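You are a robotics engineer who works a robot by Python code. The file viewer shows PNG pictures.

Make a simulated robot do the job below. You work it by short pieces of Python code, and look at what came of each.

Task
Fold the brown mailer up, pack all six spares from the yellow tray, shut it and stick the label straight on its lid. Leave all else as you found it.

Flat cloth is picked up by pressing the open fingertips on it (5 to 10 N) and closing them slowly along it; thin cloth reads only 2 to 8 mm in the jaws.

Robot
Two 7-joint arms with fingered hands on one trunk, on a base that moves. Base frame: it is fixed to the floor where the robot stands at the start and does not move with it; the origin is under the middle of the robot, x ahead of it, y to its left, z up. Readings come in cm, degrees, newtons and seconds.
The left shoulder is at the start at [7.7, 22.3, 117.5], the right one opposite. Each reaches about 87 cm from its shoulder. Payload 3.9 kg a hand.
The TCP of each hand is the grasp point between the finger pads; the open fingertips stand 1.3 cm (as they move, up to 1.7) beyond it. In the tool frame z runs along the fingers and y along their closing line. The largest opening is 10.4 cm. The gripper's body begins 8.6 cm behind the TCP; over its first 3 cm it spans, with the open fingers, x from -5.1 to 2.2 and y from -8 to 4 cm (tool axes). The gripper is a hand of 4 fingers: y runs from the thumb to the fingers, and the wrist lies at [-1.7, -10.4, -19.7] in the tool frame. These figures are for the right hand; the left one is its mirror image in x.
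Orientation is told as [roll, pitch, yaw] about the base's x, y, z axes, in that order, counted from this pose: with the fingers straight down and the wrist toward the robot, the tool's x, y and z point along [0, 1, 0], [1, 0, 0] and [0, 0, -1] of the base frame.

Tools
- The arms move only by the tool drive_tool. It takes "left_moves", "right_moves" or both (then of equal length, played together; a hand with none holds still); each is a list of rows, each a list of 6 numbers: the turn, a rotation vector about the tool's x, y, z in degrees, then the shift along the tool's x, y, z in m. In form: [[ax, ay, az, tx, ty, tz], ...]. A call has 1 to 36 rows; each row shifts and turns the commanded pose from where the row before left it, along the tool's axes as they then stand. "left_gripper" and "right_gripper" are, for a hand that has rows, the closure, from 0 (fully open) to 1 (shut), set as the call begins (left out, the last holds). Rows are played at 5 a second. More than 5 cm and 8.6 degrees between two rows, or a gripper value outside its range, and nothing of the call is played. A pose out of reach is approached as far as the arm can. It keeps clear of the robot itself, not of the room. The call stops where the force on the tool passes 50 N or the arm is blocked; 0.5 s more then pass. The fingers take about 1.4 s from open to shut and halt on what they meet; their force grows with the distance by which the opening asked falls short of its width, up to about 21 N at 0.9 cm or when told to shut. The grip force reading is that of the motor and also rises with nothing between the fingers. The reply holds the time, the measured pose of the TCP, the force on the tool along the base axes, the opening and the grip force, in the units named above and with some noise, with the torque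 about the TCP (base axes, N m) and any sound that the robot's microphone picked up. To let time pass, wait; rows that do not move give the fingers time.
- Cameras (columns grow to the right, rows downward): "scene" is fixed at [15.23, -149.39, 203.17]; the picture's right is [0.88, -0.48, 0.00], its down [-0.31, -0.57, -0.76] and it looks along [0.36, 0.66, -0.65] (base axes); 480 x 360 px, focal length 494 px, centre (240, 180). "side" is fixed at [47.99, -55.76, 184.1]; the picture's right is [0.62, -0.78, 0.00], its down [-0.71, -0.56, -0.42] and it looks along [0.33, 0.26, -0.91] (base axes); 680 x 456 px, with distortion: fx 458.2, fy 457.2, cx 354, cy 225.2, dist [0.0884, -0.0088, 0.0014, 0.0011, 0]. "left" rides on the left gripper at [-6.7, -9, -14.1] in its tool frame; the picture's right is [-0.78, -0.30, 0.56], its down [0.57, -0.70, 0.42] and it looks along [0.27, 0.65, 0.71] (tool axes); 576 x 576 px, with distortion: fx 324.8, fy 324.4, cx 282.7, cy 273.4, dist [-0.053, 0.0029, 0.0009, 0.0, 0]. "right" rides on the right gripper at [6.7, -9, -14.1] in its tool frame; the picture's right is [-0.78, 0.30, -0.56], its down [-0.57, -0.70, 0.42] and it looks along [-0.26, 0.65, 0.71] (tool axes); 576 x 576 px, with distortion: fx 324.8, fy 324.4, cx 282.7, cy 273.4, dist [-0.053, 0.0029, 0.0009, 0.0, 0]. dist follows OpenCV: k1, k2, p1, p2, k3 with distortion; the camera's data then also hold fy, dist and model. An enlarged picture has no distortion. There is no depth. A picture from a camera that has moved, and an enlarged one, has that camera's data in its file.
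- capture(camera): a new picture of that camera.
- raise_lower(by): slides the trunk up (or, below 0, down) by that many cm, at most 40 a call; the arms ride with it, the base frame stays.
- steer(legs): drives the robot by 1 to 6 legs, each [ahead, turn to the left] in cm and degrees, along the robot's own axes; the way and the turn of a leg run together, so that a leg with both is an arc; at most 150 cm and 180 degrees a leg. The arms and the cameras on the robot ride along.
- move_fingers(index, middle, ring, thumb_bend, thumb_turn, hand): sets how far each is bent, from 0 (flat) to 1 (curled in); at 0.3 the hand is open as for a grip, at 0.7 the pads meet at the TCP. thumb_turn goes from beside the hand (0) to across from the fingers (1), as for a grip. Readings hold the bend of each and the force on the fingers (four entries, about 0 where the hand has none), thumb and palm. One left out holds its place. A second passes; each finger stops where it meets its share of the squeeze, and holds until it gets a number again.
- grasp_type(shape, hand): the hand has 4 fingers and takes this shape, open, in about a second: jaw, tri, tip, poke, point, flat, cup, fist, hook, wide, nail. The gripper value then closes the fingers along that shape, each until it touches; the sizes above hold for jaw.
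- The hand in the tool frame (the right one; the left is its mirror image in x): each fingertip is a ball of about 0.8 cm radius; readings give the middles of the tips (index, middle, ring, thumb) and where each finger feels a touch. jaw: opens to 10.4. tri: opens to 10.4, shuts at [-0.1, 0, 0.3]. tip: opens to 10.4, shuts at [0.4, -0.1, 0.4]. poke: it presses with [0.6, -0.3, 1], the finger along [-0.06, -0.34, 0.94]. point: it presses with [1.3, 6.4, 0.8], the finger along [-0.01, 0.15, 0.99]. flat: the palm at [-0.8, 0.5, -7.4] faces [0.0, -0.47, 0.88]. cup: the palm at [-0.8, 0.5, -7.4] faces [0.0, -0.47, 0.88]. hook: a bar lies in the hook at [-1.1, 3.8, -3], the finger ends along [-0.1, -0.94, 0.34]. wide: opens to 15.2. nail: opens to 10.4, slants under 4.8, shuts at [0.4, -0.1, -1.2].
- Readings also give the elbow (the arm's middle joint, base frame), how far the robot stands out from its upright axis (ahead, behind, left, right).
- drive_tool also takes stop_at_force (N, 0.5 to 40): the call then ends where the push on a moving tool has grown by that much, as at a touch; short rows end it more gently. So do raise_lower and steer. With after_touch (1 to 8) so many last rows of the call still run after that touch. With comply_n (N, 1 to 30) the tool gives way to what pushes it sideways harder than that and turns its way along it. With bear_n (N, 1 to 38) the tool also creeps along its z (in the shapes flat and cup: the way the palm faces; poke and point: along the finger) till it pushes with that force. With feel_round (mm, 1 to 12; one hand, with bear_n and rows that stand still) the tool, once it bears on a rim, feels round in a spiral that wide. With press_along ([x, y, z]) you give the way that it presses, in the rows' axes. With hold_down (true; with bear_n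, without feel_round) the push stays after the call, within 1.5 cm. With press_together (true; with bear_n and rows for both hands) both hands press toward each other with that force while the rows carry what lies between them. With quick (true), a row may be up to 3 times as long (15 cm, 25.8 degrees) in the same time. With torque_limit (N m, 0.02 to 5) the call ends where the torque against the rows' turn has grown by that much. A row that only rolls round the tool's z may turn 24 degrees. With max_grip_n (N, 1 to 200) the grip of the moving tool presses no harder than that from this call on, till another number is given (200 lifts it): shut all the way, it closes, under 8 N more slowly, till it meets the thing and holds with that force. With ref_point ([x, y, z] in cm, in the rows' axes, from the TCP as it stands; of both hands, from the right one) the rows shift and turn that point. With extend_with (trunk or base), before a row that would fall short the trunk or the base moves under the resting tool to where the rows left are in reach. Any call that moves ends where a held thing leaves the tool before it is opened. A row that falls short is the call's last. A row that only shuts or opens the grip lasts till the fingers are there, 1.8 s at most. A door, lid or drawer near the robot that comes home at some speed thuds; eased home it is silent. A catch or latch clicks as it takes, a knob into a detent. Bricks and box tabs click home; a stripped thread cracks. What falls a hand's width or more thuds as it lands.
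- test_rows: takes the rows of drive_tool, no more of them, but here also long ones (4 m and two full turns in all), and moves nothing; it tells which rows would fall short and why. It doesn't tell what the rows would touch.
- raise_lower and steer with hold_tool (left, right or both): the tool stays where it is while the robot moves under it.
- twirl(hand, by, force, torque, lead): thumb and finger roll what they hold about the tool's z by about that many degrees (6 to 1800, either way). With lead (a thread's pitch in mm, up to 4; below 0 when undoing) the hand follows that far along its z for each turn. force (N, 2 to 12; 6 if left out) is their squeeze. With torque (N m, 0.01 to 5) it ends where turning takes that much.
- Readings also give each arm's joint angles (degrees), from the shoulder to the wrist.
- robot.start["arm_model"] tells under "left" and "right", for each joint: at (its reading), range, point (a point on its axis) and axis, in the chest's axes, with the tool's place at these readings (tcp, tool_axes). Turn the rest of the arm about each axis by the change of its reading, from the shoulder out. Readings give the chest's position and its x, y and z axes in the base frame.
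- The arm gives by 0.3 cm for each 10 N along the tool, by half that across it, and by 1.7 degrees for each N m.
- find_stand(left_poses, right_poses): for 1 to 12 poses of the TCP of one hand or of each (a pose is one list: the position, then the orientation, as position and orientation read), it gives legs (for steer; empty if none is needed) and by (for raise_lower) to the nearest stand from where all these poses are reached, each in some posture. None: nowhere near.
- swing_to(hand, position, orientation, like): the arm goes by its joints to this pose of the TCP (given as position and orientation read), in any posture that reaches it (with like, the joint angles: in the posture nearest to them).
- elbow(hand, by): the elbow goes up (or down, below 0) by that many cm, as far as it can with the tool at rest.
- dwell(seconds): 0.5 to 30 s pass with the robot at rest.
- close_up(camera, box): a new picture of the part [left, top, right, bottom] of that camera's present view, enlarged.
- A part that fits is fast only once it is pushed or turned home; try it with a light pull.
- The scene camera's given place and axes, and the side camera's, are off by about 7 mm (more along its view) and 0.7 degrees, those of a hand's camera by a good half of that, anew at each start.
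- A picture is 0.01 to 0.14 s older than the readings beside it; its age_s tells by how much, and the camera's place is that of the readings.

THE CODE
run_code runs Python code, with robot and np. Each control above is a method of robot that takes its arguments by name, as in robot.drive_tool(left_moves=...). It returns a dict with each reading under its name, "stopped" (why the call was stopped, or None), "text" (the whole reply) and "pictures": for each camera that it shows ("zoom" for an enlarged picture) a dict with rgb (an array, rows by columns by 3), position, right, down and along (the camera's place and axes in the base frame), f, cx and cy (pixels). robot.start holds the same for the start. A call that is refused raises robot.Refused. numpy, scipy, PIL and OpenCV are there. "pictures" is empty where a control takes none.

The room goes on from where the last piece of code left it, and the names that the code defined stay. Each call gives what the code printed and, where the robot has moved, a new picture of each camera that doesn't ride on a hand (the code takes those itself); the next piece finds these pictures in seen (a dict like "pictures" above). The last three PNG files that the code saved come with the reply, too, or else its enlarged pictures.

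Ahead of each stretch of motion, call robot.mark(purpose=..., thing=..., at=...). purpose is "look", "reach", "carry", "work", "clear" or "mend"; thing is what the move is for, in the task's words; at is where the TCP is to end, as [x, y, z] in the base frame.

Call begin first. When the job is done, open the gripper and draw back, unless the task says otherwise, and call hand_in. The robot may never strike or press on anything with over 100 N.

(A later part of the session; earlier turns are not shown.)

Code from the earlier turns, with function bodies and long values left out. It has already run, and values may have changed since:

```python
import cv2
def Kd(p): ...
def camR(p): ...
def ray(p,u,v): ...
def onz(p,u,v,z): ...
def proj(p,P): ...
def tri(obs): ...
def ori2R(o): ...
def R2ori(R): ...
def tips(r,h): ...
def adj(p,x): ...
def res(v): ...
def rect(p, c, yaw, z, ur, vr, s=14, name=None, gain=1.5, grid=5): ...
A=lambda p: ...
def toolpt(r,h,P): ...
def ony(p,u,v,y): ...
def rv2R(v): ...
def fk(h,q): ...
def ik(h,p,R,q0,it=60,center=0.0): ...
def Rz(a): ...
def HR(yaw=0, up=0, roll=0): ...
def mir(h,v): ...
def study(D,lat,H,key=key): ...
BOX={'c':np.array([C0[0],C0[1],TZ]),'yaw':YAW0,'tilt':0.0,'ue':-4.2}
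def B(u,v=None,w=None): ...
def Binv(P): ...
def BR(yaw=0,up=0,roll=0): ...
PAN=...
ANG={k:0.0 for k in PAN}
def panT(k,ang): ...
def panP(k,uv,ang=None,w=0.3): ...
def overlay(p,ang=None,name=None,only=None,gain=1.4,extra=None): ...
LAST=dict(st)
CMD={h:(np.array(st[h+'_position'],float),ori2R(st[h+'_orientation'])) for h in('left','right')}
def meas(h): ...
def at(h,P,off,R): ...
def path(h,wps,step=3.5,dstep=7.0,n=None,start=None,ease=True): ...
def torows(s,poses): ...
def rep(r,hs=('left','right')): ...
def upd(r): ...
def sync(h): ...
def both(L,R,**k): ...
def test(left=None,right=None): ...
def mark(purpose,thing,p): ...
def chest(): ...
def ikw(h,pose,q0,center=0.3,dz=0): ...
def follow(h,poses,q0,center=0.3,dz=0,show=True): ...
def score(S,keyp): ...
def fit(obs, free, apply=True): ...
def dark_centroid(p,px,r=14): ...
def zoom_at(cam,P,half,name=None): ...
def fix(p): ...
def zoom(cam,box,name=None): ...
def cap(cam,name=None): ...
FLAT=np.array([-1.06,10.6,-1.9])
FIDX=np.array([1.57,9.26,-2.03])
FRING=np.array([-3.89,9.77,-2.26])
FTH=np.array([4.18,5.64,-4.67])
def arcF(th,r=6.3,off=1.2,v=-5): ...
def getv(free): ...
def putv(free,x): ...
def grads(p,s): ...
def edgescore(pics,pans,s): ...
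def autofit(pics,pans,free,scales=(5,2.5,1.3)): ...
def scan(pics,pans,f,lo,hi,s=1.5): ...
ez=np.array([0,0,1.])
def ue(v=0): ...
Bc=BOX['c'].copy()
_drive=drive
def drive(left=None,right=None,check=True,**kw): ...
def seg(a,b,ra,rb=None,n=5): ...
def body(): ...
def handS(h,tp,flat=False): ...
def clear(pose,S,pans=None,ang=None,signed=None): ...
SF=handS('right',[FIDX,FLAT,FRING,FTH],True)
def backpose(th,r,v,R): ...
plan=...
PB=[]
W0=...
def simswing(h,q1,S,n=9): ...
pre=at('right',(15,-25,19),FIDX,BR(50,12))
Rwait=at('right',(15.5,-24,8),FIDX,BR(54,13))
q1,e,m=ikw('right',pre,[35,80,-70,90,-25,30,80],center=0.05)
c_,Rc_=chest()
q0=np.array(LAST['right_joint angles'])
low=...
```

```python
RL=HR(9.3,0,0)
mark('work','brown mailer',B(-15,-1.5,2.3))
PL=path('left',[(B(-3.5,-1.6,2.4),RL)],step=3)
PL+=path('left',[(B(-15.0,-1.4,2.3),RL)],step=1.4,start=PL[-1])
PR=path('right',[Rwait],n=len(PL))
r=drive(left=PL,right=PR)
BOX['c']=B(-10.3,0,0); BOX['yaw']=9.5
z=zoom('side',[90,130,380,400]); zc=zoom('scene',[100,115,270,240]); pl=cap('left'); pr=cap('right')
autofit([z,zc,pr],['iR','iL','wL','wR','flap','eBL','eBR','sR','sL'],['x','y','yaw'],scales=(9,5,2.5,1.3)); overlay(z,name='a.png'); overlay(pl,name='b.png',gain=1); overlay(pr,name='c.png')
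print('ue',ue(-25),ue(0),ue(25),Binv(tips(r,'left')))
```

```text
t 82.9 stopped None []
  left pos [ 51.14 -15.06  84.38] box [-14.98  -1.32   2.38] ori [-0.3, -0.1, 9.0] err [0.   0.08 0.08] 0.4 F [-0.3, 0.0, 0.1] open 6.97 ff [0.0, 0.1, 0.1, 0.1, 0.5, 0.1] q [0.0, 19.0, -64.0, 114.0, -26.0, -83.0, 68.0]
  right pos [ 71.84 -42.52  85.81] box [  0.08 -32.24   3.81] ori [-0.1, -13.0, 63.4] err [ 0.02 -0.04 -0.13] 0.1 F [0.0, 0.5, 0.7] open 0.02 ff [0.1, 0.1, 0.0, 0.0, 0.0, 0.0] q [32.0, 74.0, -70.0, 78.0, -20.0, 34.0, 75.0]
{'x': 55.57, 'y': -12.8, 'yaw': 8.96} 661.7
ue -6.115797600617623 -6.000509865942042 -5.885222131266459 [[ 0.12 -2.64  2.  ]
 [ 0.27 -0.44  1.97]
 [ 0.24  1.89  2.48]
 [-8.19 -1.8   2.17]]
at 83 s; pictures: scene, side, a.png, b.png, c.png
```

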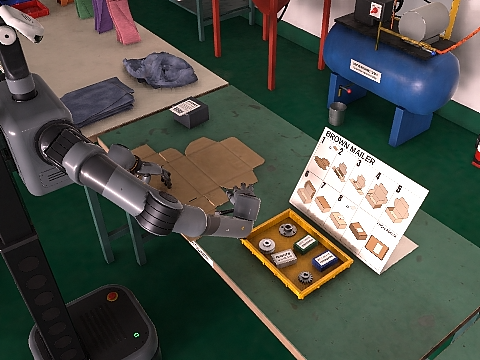

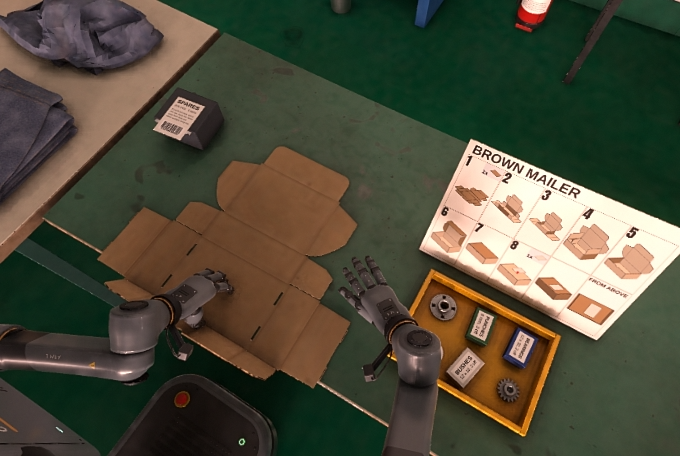

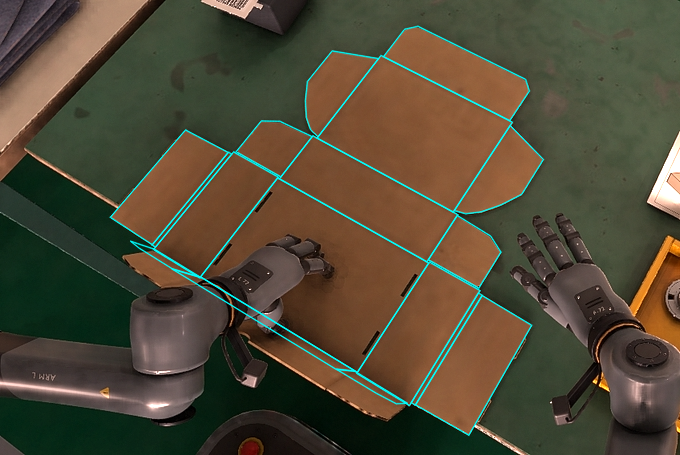

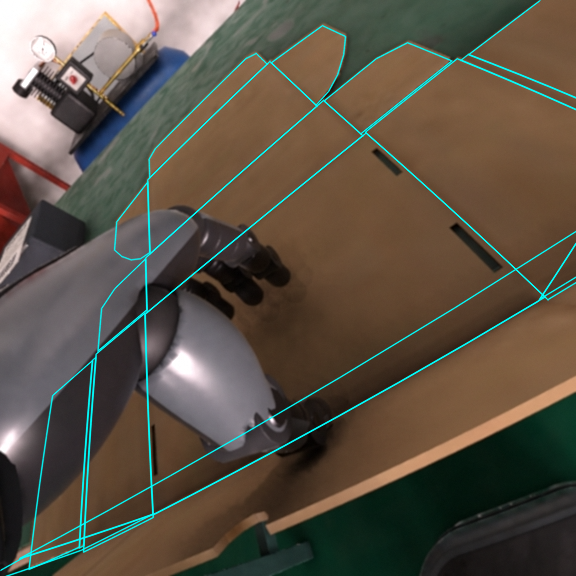

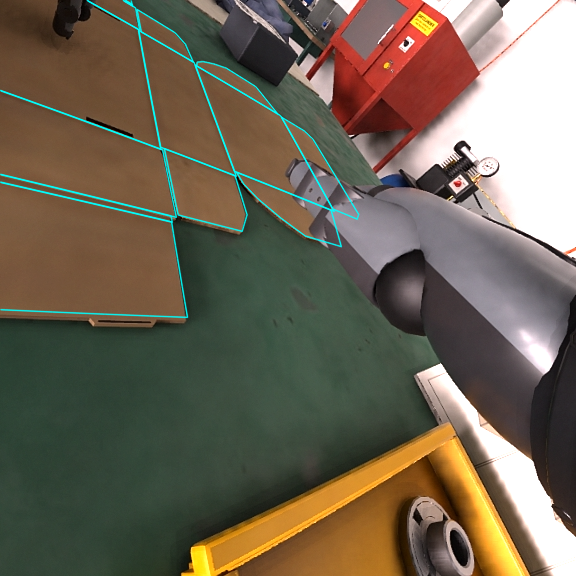

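```python
print(LAST['left_touch'],LAST['left_fingertips'],LAST['left_bend'])
scan([z,pl],['front','eFR','eFL'],'front',35,75)
pL,RL=CMD['left']; eu=Rz(BOX['yaw'])@np.array([1.,0,0]); ev=Rz(BOX['yaw'])@np.array([0,1.,0])
r=drive(left=[(pL+eu*0.7-ez*0.1,RL),(pL+eu*1.0-ez*0.3,RL)]); print(r.get('left_touch'),r['left_fingertips'],Binv(tips(r,'left')))
z=zoom('side',[90,130,380,400]); pl=cap('left'); scan([z,pl],['front','eFR','eFL'],'front',45,85); overlay(z,name='a.png'); overlay(pl,name='b.png',gain=1);
```

```text
[None, None, None, [-0.63, -4.44, 0.46]] [[-1.1, 4.85, 0.39], [1.1, 5.0, 0.41], [3.43, 4.97, -0.11], [-0.26, -3.46, 0.21]] [0.38, 0.38, 0.38, 0.5, 0.99]
front 60.0 [(60.0, 108.2), (62.0, 95.4), (47.0, 51.6)]
t 83.9 stopped None []
  left pos [ 52.14 -15.    84.02] box [-3.73 -1.64  2.02] ori [-0.3, -0.1, 9.0] err [ 0.02 -0.02  0.02] 0.4 F [0.9, -0.2, 0.2] open 7.14 ff [0.1, 0.1, 0.0, 0.0, 0.0, 0.1] q [1.0, 18.0, -63.0, 113.0, -25.0, -82.0, 68.0]
None [[-1.1, 4.85, 0.39], [1.1, 5.0, 0.41], [3.43, 4.97, -0.11], [-0.18, -3.63, 0.19]] [[ 1.12 -2.74  1.64]
 [ 1.27 -0.54  1.61]
 [ 1.24  1.8   2.12]
 [-7.36 -1.82  1.82]]
front 63.0 [(63.0, 101.8), (65.0, 81.1), (78.0, 59.6)]
at 84 s; pictures: scene, side, a.png, b.png
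```

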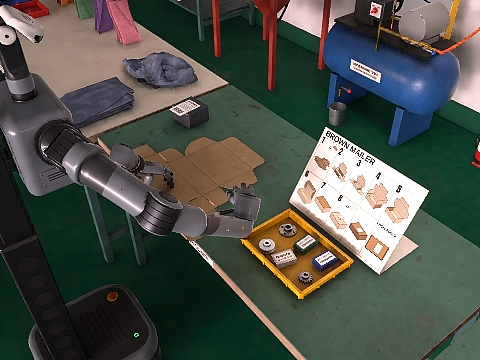

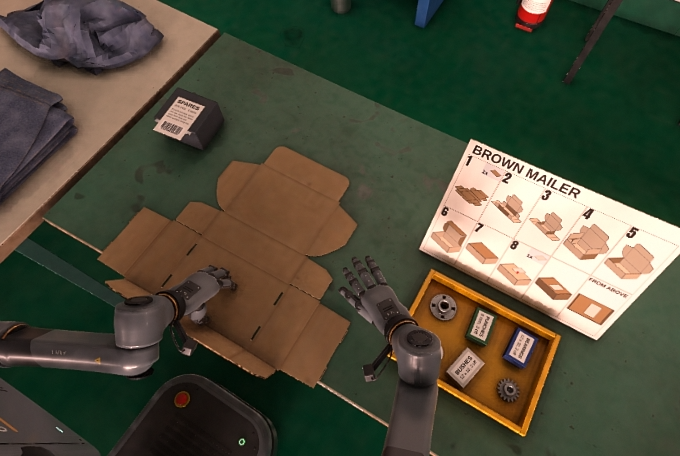

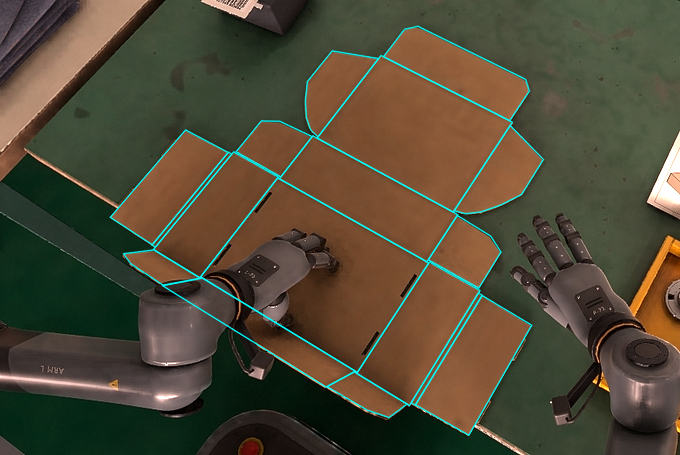

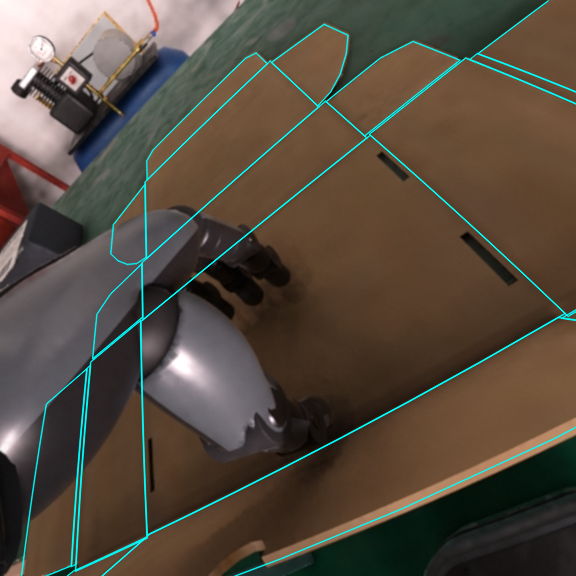

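```python
THC=np.array([-0.35,-4.3,1.14])
pL,RL=CMD['left']; c0=pL+RL@THC; print(Binv(c0))
def Lrock(up,dz,du=0):
    R=HR(9.3,up,0); return (c0+ez*dz+eu*du-R@THC,R)
mark('work','brown mailer',Lrock(14,-1.35))
r=drive(left=[Lrock(2,-0.5),Lrock(5,-0.85),Lrock(8,-1.05),Lrock(11,-1.2),Lrock(14,-1.35),Lrock(14,-1.35)]); print(r.get('left_touch'),Binv(tips(r,'left')))
BOX['ue']=ue(0); z=zoom('side',[90,130,380,400]); pr=cap('right')
scan([z,pr],['sR','iR','sL','iL'],'tilt',0,20); scan([z,pr],['eBR','wR','eBL','wL','flap'],'back',-15,5); overlay(z,name='a.png'); overlay(pr,name='b.png');
```

```text
[-8.04 -1.99  0.86]
t 85.2 stopped None []
  left pos [ 51.69 -15.1   84.25] box [-4.19 -1.67  2.25] ori [-0.4, -13.3, 8.9] err [-0.04 -0.05  0.59] 0.9 F [-2.3, 0.8, 10.4] open 7.13 ff [0.0, 0.0, 0.0, 0.0, 10.2, 0.1] q [-1.0, 22.0, -68.0, 111.0, -42.0, -75.0, 78.0]
[None, None, None, [-0.6, -3.92, 1.19]] [[ 0.62 -2.77  2.99]
 [ 0.77 -0.58  2.99]
 [ 0.63  1.76  3.48]
 [-7.65 -1.83  1.25]]
tilt 5.0 [(5.0, 144.3), (8.0, 135.5)]
back -2.0 [(-2.0, 272.5), (-12.0, 96.6)]
at 85 s; pictures: scene, side, a.png, b.png
```

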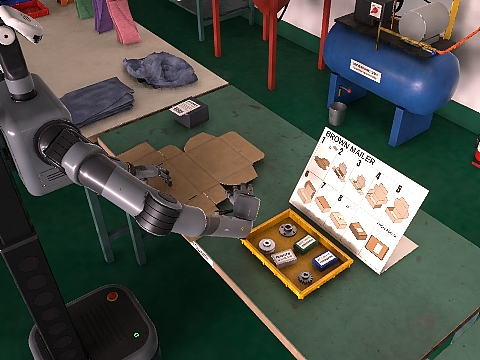

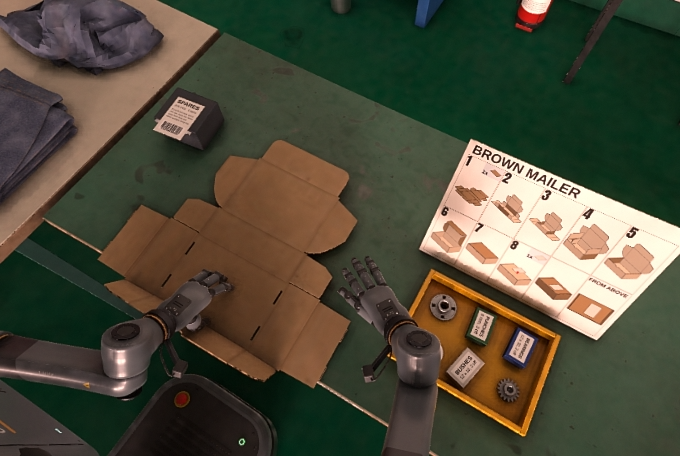

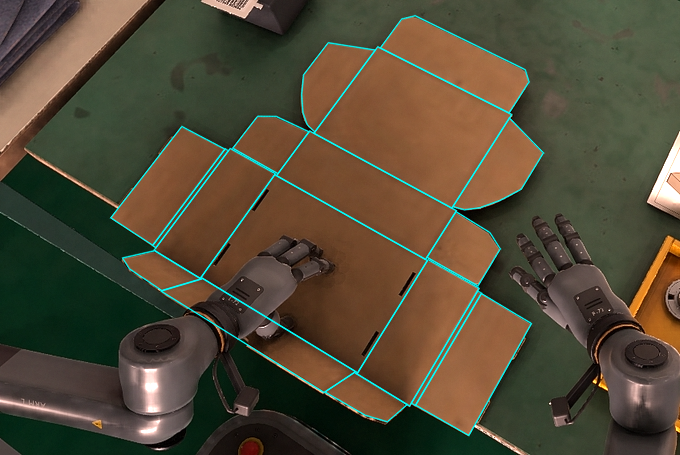

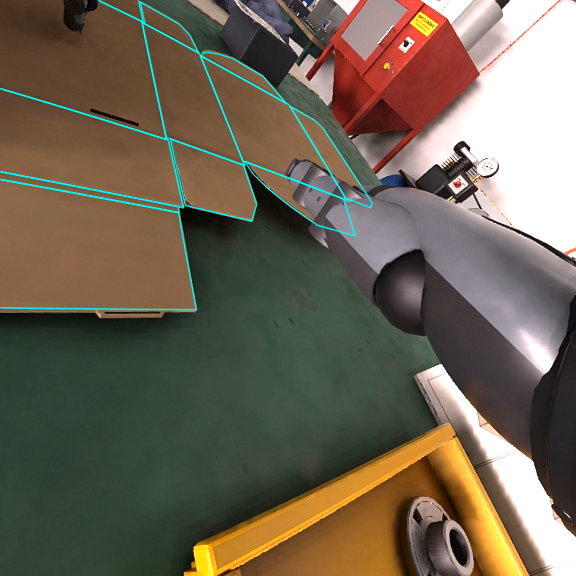

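```python
mark('reach','brown mailer lid',at('right',(24,-12.5,1.4),FIDX,BR(58,18)))
W0=[at('right',(19,-22.5,3),FIDX,BR(56,15)),at('right',(20.5,-20.3,1.45),FIDX,BR(56,16))]
PR=path('right',W0,step=2.5)
r=drive(left=[Lrock(14,-1.45),Lrock(14,-1.55)],right=PR)
z=zoom('side',[90,130,380,400]); pr=cap('right')
scan([z,pr],['sR','iR','sL','iL'],'tilt',0,20); scan([z,pr],['eBR','wR','eBL','wL','flap'],'back',-15,5); overlay(z,name='a.png'); overlay(pr,name='b.png')
print(Binv(tips(r,'right')), panP('wR',[(23.3,-18.6),(20.5,-16.9)],w=0))
test(right=path('right',[at('right',(24,-12.5,1.4),FIDX,BR(58,18)),at('right',(23.5,-9.5,5),FIDX,BR(62,25)),at('right',(20,-8,9.5),FIDX,BR(68,27)),at('right',(14,-8,12),FIDX,BR(78,22)),at('right',(9,-8,11),FIDX,BR(88,12))]))
```

```text
t 87.5 stopped None []
  left pos [ 51.77 -15.24  84.13] box [-4.13 -1.82  2.13] ori [-0.2, -13.3, 9.1] err [ 0.04 -0.19  0.67] 0.8 F [-2.6, 1.1, 9.5] open 7.09 ff [0.0, 0.1, 0.1, 0.0, 9.9, 0.0] q [-2.0, 22.0, -68.0, 110.0, -42.0, -75.0, 78.0]
  right pos [ 77.04 -37.95  78.98] box [ 17.29 -28.19  -3.02] ori [-0.3, -16.0, 65.1] err [ 0.16 -0.07  0.03] 0.3 F [0.2, 0.1, 0.8] open 0.02 ff [0.0, 0.0, 0.0, 0.1, 0.1, 0.0] q [37.0, 52.0, -73.0, 51.0, -16.0, 41.0, 67.0]
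tilt 13.0 [(13.0, 133.2), (17.0, 119.1), (4.0, 108.2)]
back -5.0 [(-5.0, 251.4)]
[[ 20.62 -20.42   1.41]
 [ 23.52 -20.77   1.65]
 [ 25.27 -23.13   1.82]
 [ 16.1  -22.41   3.  ]] [[ 22.76 -18.6    5.3 ]
 [ 19.99 -16.9    4.91]]
every row is in reach
right fingertips at the last pose, as now bent (base frame): [[65.7, -19.4, 93.0], [68.2, -17.8, 93.1], [71.1, -18.4, 93.4], [63.6, -23.7, 94.9]]
at 88 s; pictures: scene, side, a.png, b.png
```

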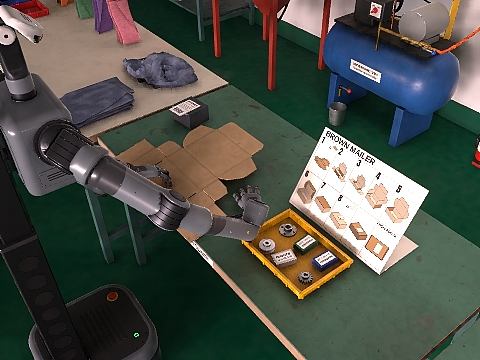

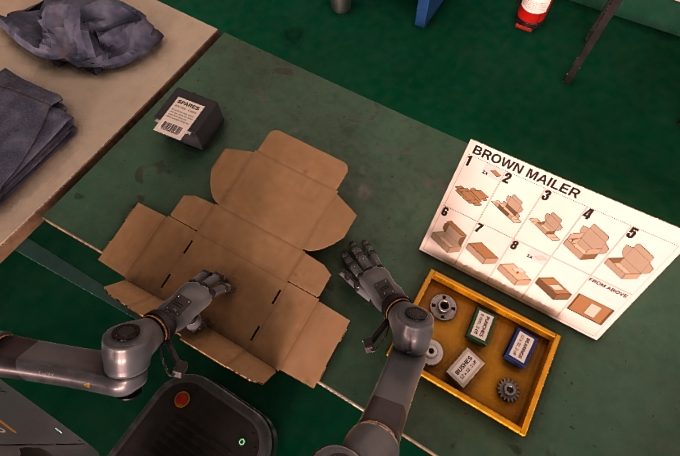

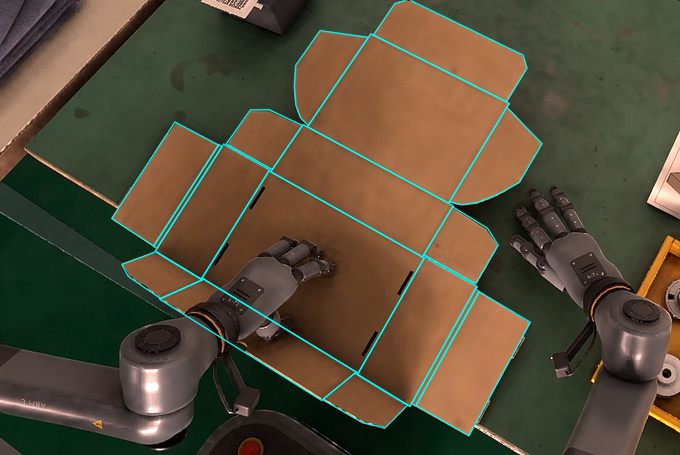

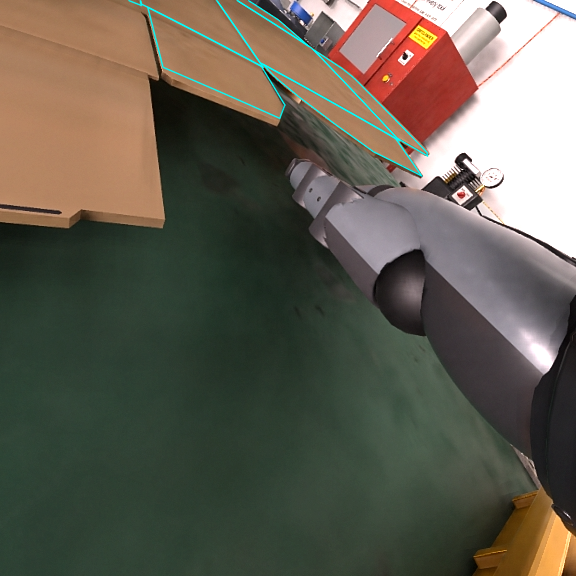

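```python
MIDC=np.array([1.12,5.15,1.34])
def Lhold(u,v,w,up=-4,yaw=9.3,roll=0):
    R=HR(yaw,up,roll); return (B(u,v,w)-R@MIDC,R)
pL,RL=CMD['left']; print('mid contact now',Binv(pL+RL@MIDC))
PR=path('right',[at('right',(24,-12.5,1.5),FIDX,BR(58,18)),at('right',(23.8,-10.5,4.2),FIDX,BR(61,23))],step=2.2)
r=drive(right=PR)
mark('work','brown mailer back wall',at('right',(9,-8,11),FIDX,BR(88,12)))
PL=path('left',[Lhold(1.3,-0.5,0.8,4),Lhold(1.3,-0.5,-0.5,-4)],n=6)
r=drive(left=PL,right=path('right',[at('right',(23.5,-9.5,5.2),FIDX,BR(62,25))],n=6)); print(r.get('left_touch'),r.get('right_touch'))
BOX['tilt']=0; ANG['back']=22
z=zoom('side',[90,110,390,400]); pl=cap('left')
autofit([z,pl],['iR','iL','sR','sL','base'],['x','y','yaw'])
scan([z,pl],['eBL','back'],'back',5,40); scan([z,pl],['wL','lid','flap'],'lid',-20,20); scan([z,pl],['wR'],'wR',-5,45); overlay(z,name='a.png'); overlay(pl,name='b.png',gain=1);
```

```text
mid contact now [ 1.17 -0.47  1.4 ]
t 89.4 stopped None []
  right pos [ 79.39 -27.23  80.65] box [ 21.28 -17.96  -1.35] ori [-0.2, -23.1, 70.3] err [-0.15  0.03 -0.06] 0.3 F [-1.1, -0.6, -2.7] open 0.02 ff [1.8, 0.0, 0.0, 0.0, 0.0, 0.1] q [42.0, 39.0, -73.0, 42.0, -15.0, 44.0, 64.0]
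t 90.6 stopped stopped in row 4 (left hand): the held thing left the tool; the commanded pose is now the measured one []
  left pos [ 51.95 -15.    84.23] box [-3.92 -1.61  2.23] ori [0.0, -8.7, 9.1] err [0. 0. 0.] 0.0 F [-0.7, 0.3, 4.0] open 7.2 ff [0.0, 4.6, 0.0, 0.0, 0.0, 0.1] q [-0.0, 21.0, -66.0, 112.0, -36.0, -78.0, 74.0]
  right pos [ 79.5  -26.98  80.79] box [ 21.43 -17.73  -1.21] ori [-0.1, -23.5, 70.1] err [0. 0. 0.] 0.0 F [0.7, -0.2, -0.9] open 0.02 ff [1.9, 0.0, 0.0, 0.0, 0.1, 0.0] q [42.0, 39.0, -72.0, 43.0, -15.0, 43.0, 64.0]
[None, [0.95, 5.02, 1.3], None, None] [[1.46, 3.41, -8.57], None, None, None]
{'x': 55.68, 'y': -12.61, 'yaw': 9.46} 187.0
back 10.0 [(10.0, 29.2), (28.0, 18.2), (32.0, 17.4)]
lid 20.0 [(-18.0, 21.6), (-14.0, 21.0), (-16.0, 19.6)]
wR 20.0 [(20.0, 20.5), (32.0, 16.0), (28.0, 15.3)]
at 91 s; pictures: scene, side, a.png, b.png
```

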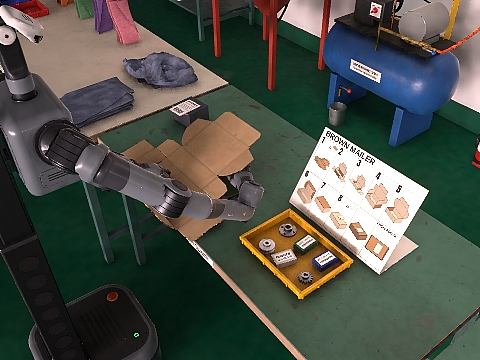

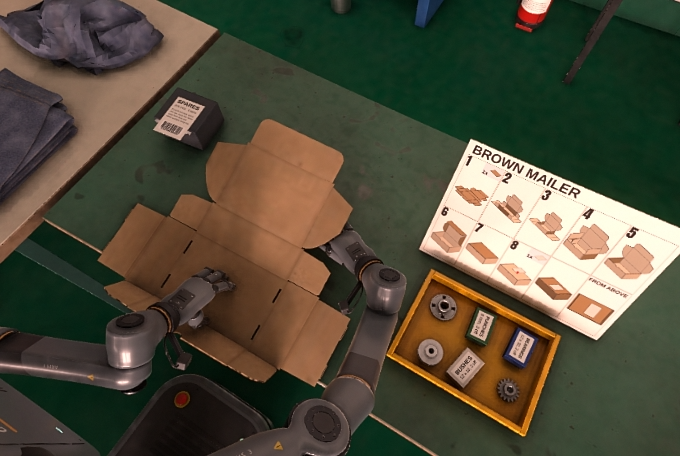

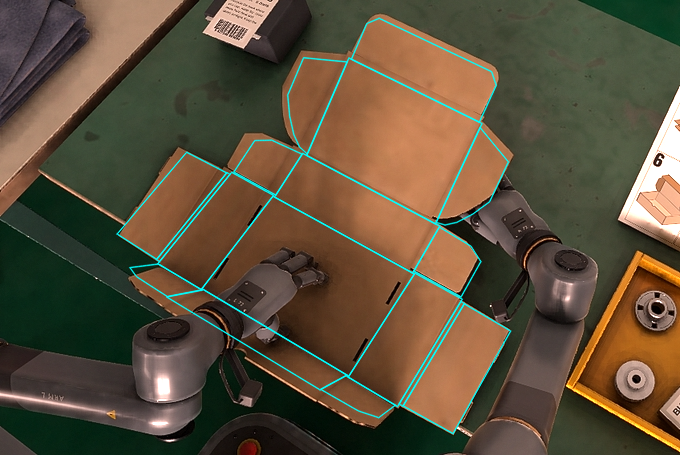

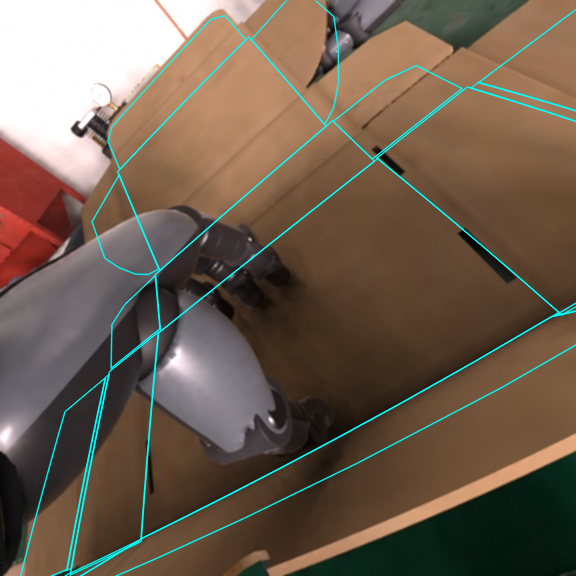

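```python
BOX['c']=np.array([55.57,-12.8,82.]); BOX['yaw']=8.96
PL=path('left',[Lhold(1.3,-0.5,-0.3,-4)],n=6)
r=drive(left=PL,right=path('right',[at('right',(23.5,-9.5,5.2),FIDX,BR(62,25))],n=6)); print(r.get('left_touch'),r.get('right_touch'),Binv(tips(r,'left')))
ANG.update(back=25,lid=0,wR=15); 
def look(box=[90,110,390,400],sbox=[100,80,280,240]):
    global z,zc,pl,pr
    z=zoom('side',box); zc=zoom('scene',sbox); pl=cap('left'); pr=cap('right')
look()
autofit([z,pl],['iR','iL','sR','sL','base'],['x','y','yaw'])
scan([z,pl],['eBL','back','eBR'],'back',5,45); scan([z,zc],['wL','lid','flap'],'lid',-25,20); scan([z,zc],['wR'],'wR',-5,60); overlay(z,name='a.png'); overlay(pl,name='b.png',gain=1);
```

```text
t 92.5 stopped None []
  left pos [ 52.36 -14.91  83.65] box [-3.5  -1.58  1.65] ori [-0.1, 3.1, 9.4] err [0.22 0.1  0.25] 0.9 F [0.9, 1.6, 8.3] open 7.19 ff [0.0, 8.6, 0.0, 0.0, 0.1, 0.0] q [2.0, 17.0, -61.0, 112.0, -21.0, -84.0, 65.0]
  right pos [ 79.3  -26.04  81.48] box [ 21.38 -16.77  -0.52] ori [-0.3, -25.0, 71.3] err [0.01 0.12 0.03] 0.3 F [1.5, -0.6, -2.4] open 0.02 ff [0.1, 0.0, 0.1, 0.1, 0.6, 2.9] q [42.0, 39.0, -72.0, 44.0, -14.0, 44.0, 64.0]
[None, [1.19, 4.56, 1.24], None, None] [None, None, None, [4.7, 5.74, -5.21]] [[ 1.33 -2.65  1.  ]
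 [ 1.1  -0.5   1.09]
 [ 1.44  1.88  1.49]
 [-7.21 -1.83  1.59]]
{'x': 55.26, 'y': -12.58, 'yaw': 9.83} 209.6
back 30.0 [(30.0, 90.7), (35.0, 83.1), (37.0, 82.5)]
lid 5.0 [(5.0, 174.1), (-23.0, 31.4)]
wR 15.0 [(15.0, 62.1), (53.0, 13.2)]
at 92 s; pictures: scene, side, a.png, b.png
```

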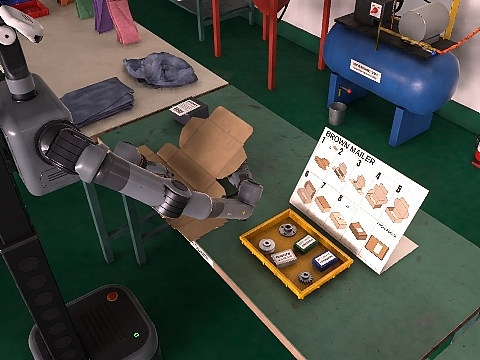

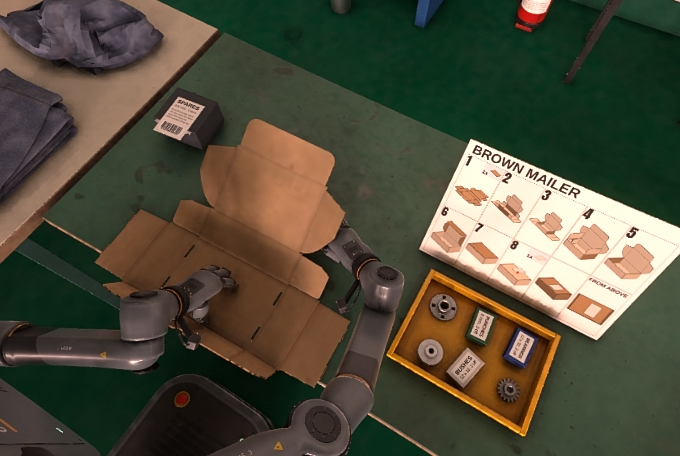

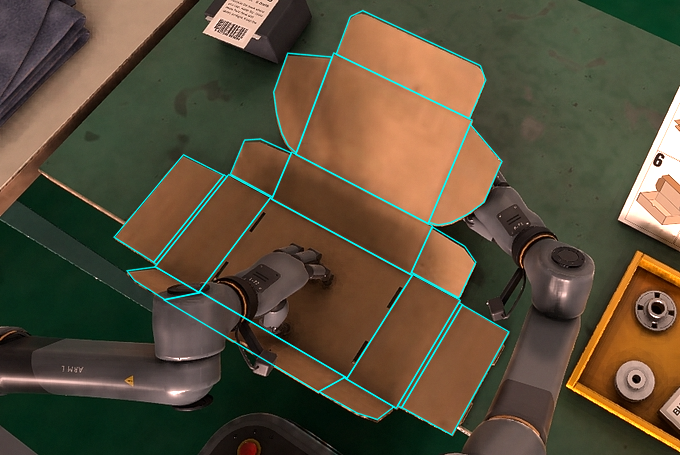

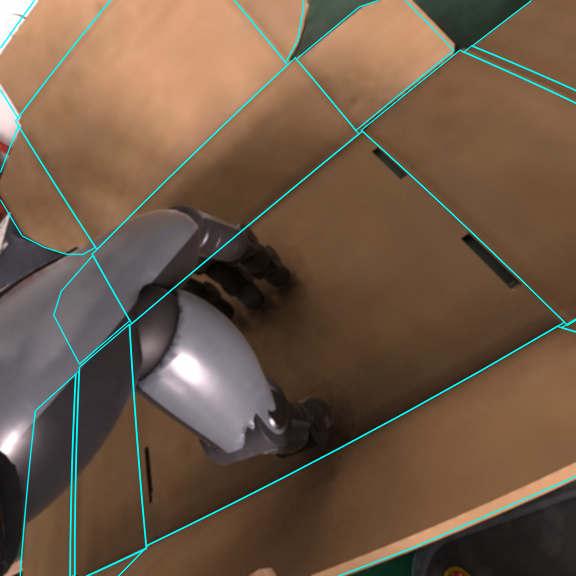

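```python
ANG.update(lid=5,wR=12)
plan=[(40,15,-8.5,BR(64,26)),(52,14.5,-8,BR(68,26)),(65,14,-7.5,BR(73,24)),(78,13,-7.5,BR(79,20)),(90,12.5,-7.5,BR(85,15)),(100,12,-7.5,BR(89,11))]
PB=[]
for a in plan:
    pose,c=backpose(*a); PB.append(pose); print(a[:3],c,'idx',Binv(pose[0]+pose[1]@FIDX),'wrist',Binv(pose[0]+pose[1]@[-1.7,-10.4,-19.7]))
PR=path('right',PB[:4],step=2.0,dstep=4)
L1=(CMD['left'][0]-ez*0.3,CMD['left'][1])
r=drive(left=[L1],right=PR); print(r.get('left_touch'),r.get('right_touch'))
ANG['back']=75; look([90,90,390,400],[100,60,280,240])
autofit([z,pl],['iR','iL','sR','sL','base'],['x','y','yaw'])
scan([z,pl],['eBL','back','eBR'],'back',55,95); scan([z,zc],['wL','lid','flap'],'lid',-25,30); scan([z,zc],['wR'],'wR',-5,60); overlay(z,name='a.png'); overlay(zc,name='b.png');
```

```text
(40, 15, -8.5) ('wR', 55, np.float64(4.8)) idx [22.93 -8.5   6.26] wrist [ 14.72 -32.78  13.53]
(52, 14.5, -8) ('wR', 55, np.float64(5.15)) idx [21.34 -8.    8.56] wrist [ 14.85 -32.79  15.82]
(65, 14, -7.5) ('wR', 55, np.float64(5.2)) idx [18.98 -7.5  10.79] wrist [ 14.75 -32.5   18.94]
(78, 13, -7.5) ('wR', 55, np.float64(4.5)) idx [15.45 -7.5  12.08] wrist [ 13.99 -32.19  21.96]
(90, 12.5, -7.5) ('lid', 60, np.float64(3.55)) idx [11.9 -7.5 12.8] wrist [ 13.1  -31.26  24.78]
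(100, 12, -7.5) ('lid', 60, np.float64(2.9)) idx [ 9.12 -7.5  12.62] wrist [ 12.   -30.22  26.22]
t 94.5 stopped None []
  left pos [ 52.4  -14.98  83.66] box [-3.23 -1.88  1.66] ori [-0.1, 2.5, 9.3] err [0.26 0.03 0.56] 1.5 F [-0.1, 0.4, 15.3] open 7.21 ff [0.0, 15.3, 0.0, 0.1, 0.0, 0.0] q [2.0, 17.0, -61.0, 112.0, -22.0, -83.0, 66.0]
  right pos [ 73.12 -25.35  89.08] box [ 15.42 -15.63   7.08] ori [0.2, -20.2, 88.8] err [-0.06  0.02  0.07] 0.3 F [2.5, -0.3, -0.4] open 0.02 ff [0.1, 0.1, 0.0, 0.1, 1.5, 0.0] q [49.0, 54.0, -78.0, 65.0, -25.0, 50.0, 73.0]
[None, [1.21, 4.54, 1.23], None, None] [None, None, None, [4.94, 5.6, -5.24]]
{'x': 55.19, 'y': -12.56, 'yaw': 9.85} 247.3
back 79.0 [(79.0, 83.2), (77.0, 82.0), (75.0, 80.0)]
lid 0.0 [(0.0, 161.7), (25.0, 91.1), (17.0, 82.2)]
wR 2.0 [(2.0, 60.8), (41.0, 11.6), (36.0, 11.3)]
at 95 s; pictures: scene, side, a.png, b.png
```

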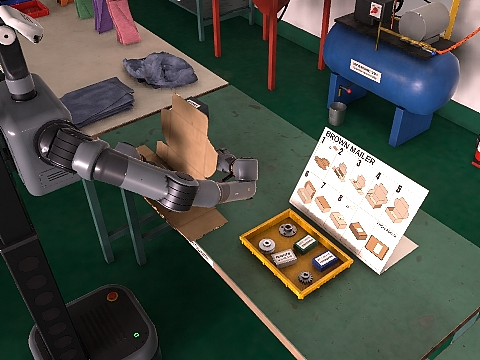

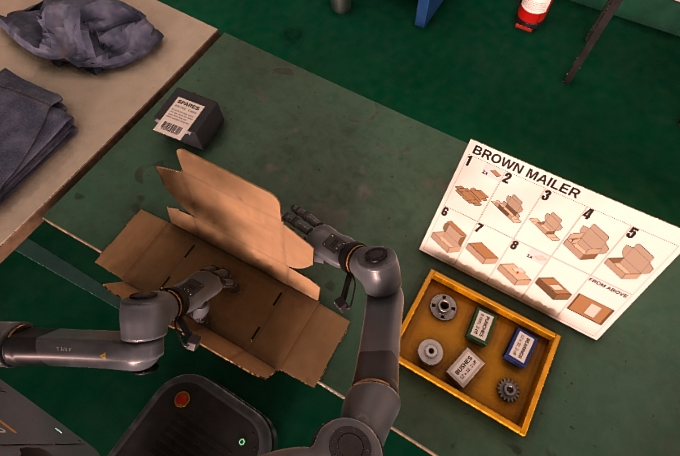

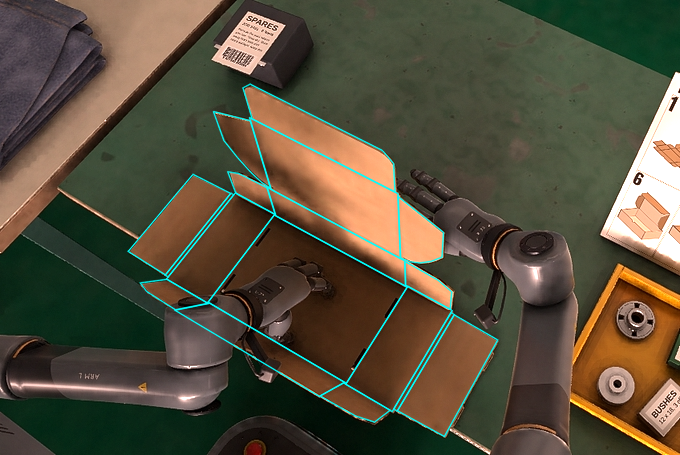

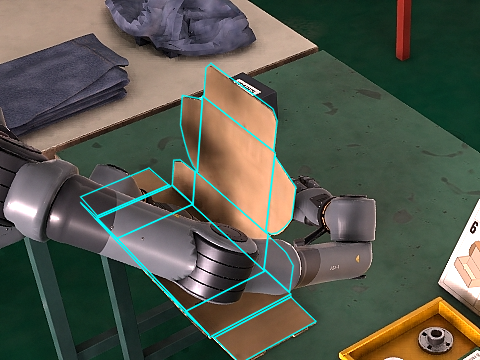

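```python
ANG.update(lid=1,wR=3)
plan=[(90,12.5,-7.5,BR(85,15)),(100,11.5,-7.5,BR(89,11)),(110,10.5,-7.5,BR(90,7)),(120,9.5,-7.5,BR(90,4))]
PB=[backpose(*a)[0] for a in plan]
r=drive(right=path('right',PB,step=1.5,dstep=4)); print(r.get('right_touch'),r['left_ft_force'],r['left_finger forces'])
ANG['back']=118; look([90,90,390,400],[100,60,280,240])
scan([z,pl,zc],['eBL','back','eBR','lid','wL','flap'],'back',100,130); scan([z,zc],['wL','lid','flap'],'lid',-25,30); overlay(z,name='a.png')
r=drive(right=path('right',[PB[2],PB[1]],step=1.2,dstep=4)); print(r.get('right_touch'))
look([90,90,390,400],[100,60,280,240])
scan([z,pl,zc],['eBL','back','eBR','lid','wL','flap'],'back',85,130); overlay(z,name='b.png'); overlay(zc,name='c.png');
```

```text
t 96.7 stopped None []
  right pos [ 64.86 -27.59  89.04] box [  6.96 -16.47   7.04] ori [0.1, -3.8, 99.9] err [-0.05  0.12  0.13] 0.2 F [1.7, 1.1, 0.9] open 9.62 ff [0.0, 0.1, 0.1, 0.0, 1.6, 0.0] q [57.0, 66.0, -88.0, 85.0, -43.0, 46.0, 86.0]
[None, None, None, [4.82, 5.96, -3.79]] [0.4, 0.2, 15.1] [0.0, 15.1, 0.0, 0.1, 0.0, 0.0]
back 120.0 [(120.0, 328.9), (102.0, 281.7)]
lid 1.0 [(1.0, 174.8), (-23.0, 102.6), (17.0, 98.7)]
t 98.2 stopped None []
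  right pos [ 68.77 -26.64  90.37] box [ 10.97 -16.2    8.37] ori [-0.1, -10.9, 98.6] err [-0.1   0.01 -0.08] 0.3 F [1.3, 0.7, 0.9] open 9.62 ff [0.1, 0.0, 0.0, 0.0, 1.0, 0.0] q [55.0, 61.0, -83.0, 75.0, -35.0, 52.0, 79.0]
[None, None, None, [4.84, 5.82, -3.77]]
back 100.0 [(100.0, 327.3), (93.0, 233.4), (124.0, 207.0)]
at 98 s; pictures: scene, side, a.png, b.png, c.png
```

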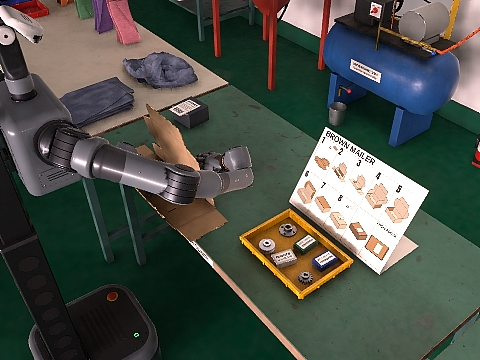

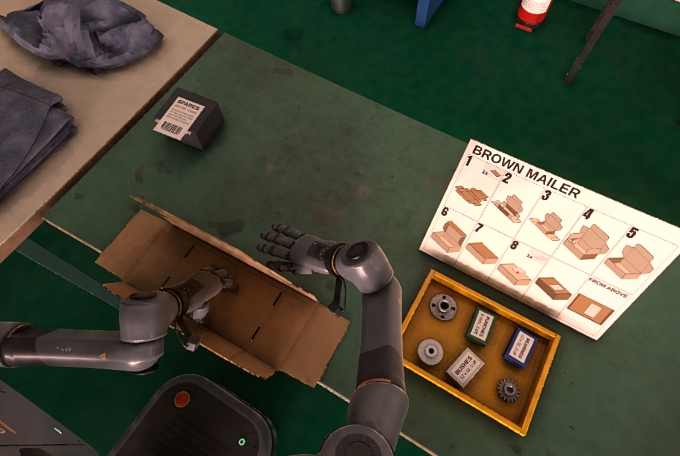

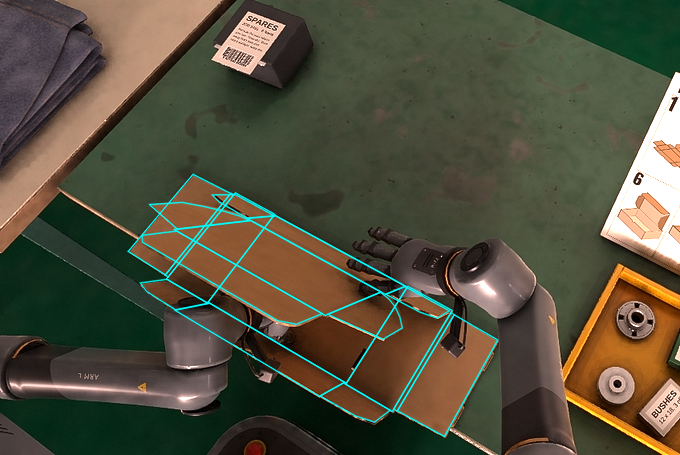

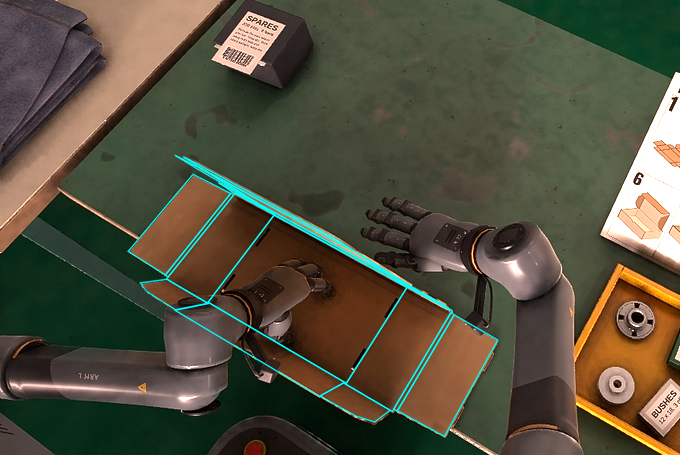

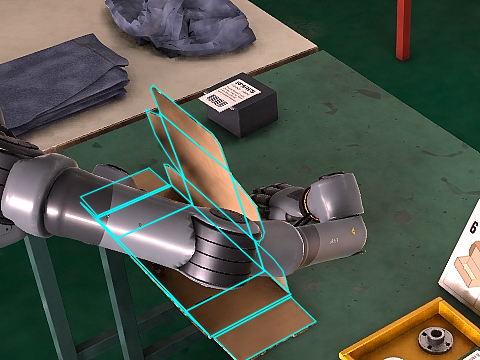

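```python
SL_=handS('left',LAST['left_fingertips'])
for th in(120,125,130,135):
    a=dict(ANG); a['back']=th; a['lid']=1; print(th,clear(meas('left'),SL_,['back','lid','flap','wL'],a,signed=1))
plan=[(110,10.3,-7.5,BR(90,7)),(120,8.8,-7.5,BR(90,4)),(128,7.8,-7.5,BR(90,2))]
PB=[backpose(*a)[0] for a in plan]
L1=Lhold(1.3+0.3,-0.8,-0.6,0); pL,RL=CMD['left']; c=pL+RL@MIDC; R=HR(9.3,0,0); L1=(c-R@MIDC,R)
r=drive(left=path('left',[L1],n=3),right=path('right',PB,step=1.3,dstep=4)); print(r.get('right_touch'),r.get('left_touch'),r['left_torque'])
ANG['back']=128; look([90,90,390,400],[100,60,280,240])
scan([z,pl,zc],['eBL','back','eBR'],'back',118,140); scan([z,zc],['wL','lid','flap','wR'],'lid',-25,20); overlay(z,name='a.png'); overlay(zc,name='b.png');
```

```text
120 {'back': (1.29, 35), 'lid': (0.95, 5), 'flap': (1.82, 18), 'wL': (9.06, 17)}
125 {'back': (0.64, 35), 'lid': (-0.18, 5), 'flap': (-0.76, 18), 'wL': (8.15, 17)}
130 {'back': (-0.02, 35), 'lid': (-1.78, 16), 'flap': (-3.38, 18), 'wL': (7.57, 17)}
135 {'back': (-0.7, 45), 'lid': (-3.69, 16), 'flap': (-6.01, 18), 'wL': (7.3, 16)}
t 99.7 stopped None []
  left pos [ 52.14 -15.2   83.37] box [-3.46 -2.08  1.37] ori [-0.1, -0.8, 9.4] err [ 0.11 -0.17  0.63] 0.8 F [-2.5, 2.2, 16.9] open 7.22 ff [0.0, 11.0, 0.0, 0.0, 6.1, 0.0] q [0.0, 18.0, -63.0, 111.0, -26.0, -81.0, 68.0]
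  right pos [ 64.37 -27.75  87.26] box [  6.45 -16.54   5.26] ori [-0.1, -2.2, 99.8] err [0.04 0.15 0.18] 0.2 F [1.1, 0.2, 1.5] open 9.62 ff [0.1, 0.1, 0.0, 0.0, 1.6, 0.0] q [56.0, 65.0, -89.0, 85.0, -46.0, 44.0, 87.0]
[None, None, None, [4.95, 5.76, -3.86]] [None, [1.22, 4.94, 1.33], None, [-0.64, -4.1, 1.12]] [0.16, -0.26, 0.14]
back 125.0 [(125.0, 140.9), (129.0, 139.8), (133.0, 128.2)]
lid 7.0 [(7.0, 172.6), (2.0, 109.8), (13.0, 109.5)]
at 100 s; pictures: scene, side, a.png, b.png
```

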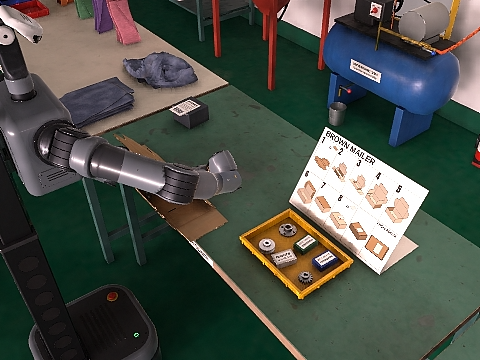

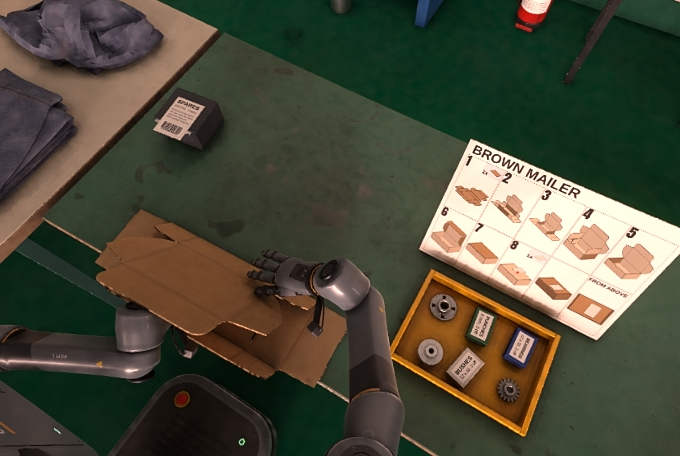

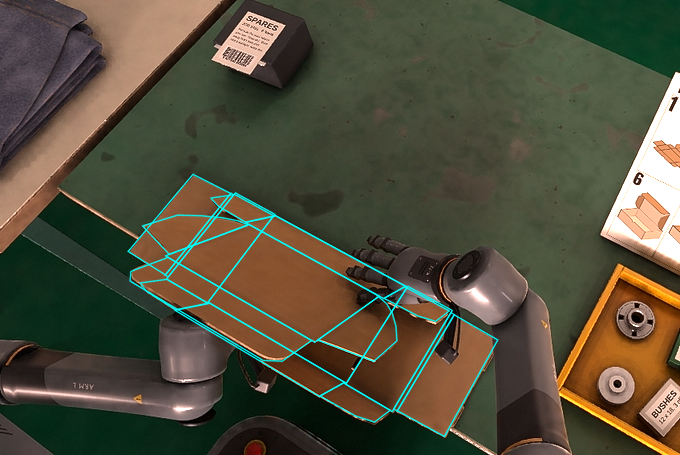

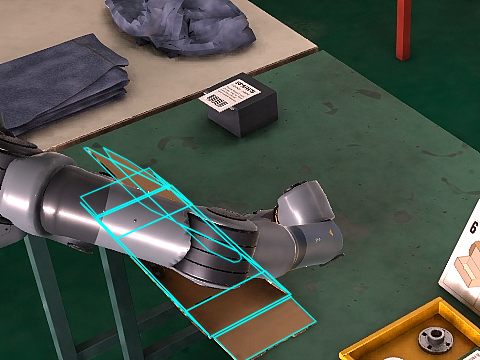

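```python
ANG.update(lid=1)
PB2=[backpose(*a)[0] for a in [(132,7.5,-7.5,BR(90,1)),(136,7.3,-7.5,BR(90,0))]]
r=drive(right=PB2+[PB2[-1]]); print(r.get('right_touch'),r['left_ft_force'],r['left_finger forces'],r['left_torque'],r.get('left_touch'))
look([90,90,390,400],[100,60,280,240]); ANG['back']=134
autofit([z,zc,pl],['eBL','eBR','wL','lid','flap','wR'],['back','lid']); overlay(z,name='a.png'); overlay(pl,name='b.png',gain=1.5);
```

```text
t 100.8 stopped None []
  right pos [ 63.72 -28.02  86.62] box [  5.76 -16.69   4.62] ori [0.7, -1.2, 99.2] err [0.28 0.11 0.45] 1.5 F [8.1, 0.2, 11.0] open 0.0 ff [0.0, 0.0, 0.1, 0.0, 11.7, 0.0] q [57.0, 65.0, -90.0, 86.0, -46.0, 43.0, 89.0]
[None, None, None, [4.3, 6.12, -3.81]] [-5.5, 0.6, 17.5] [0.1, 23.1, 0.0, 0.0, 10.5, 0.0] [0.16, -0.36, 0.18] [None, [1.23, 5.03, 1.18], None, [-0.56, -3.97, 1.12]]
{'back': 129.51, 'lid': -0.47} 257.2
at 101 s; pictures: scene, side, a.png, b.png
```

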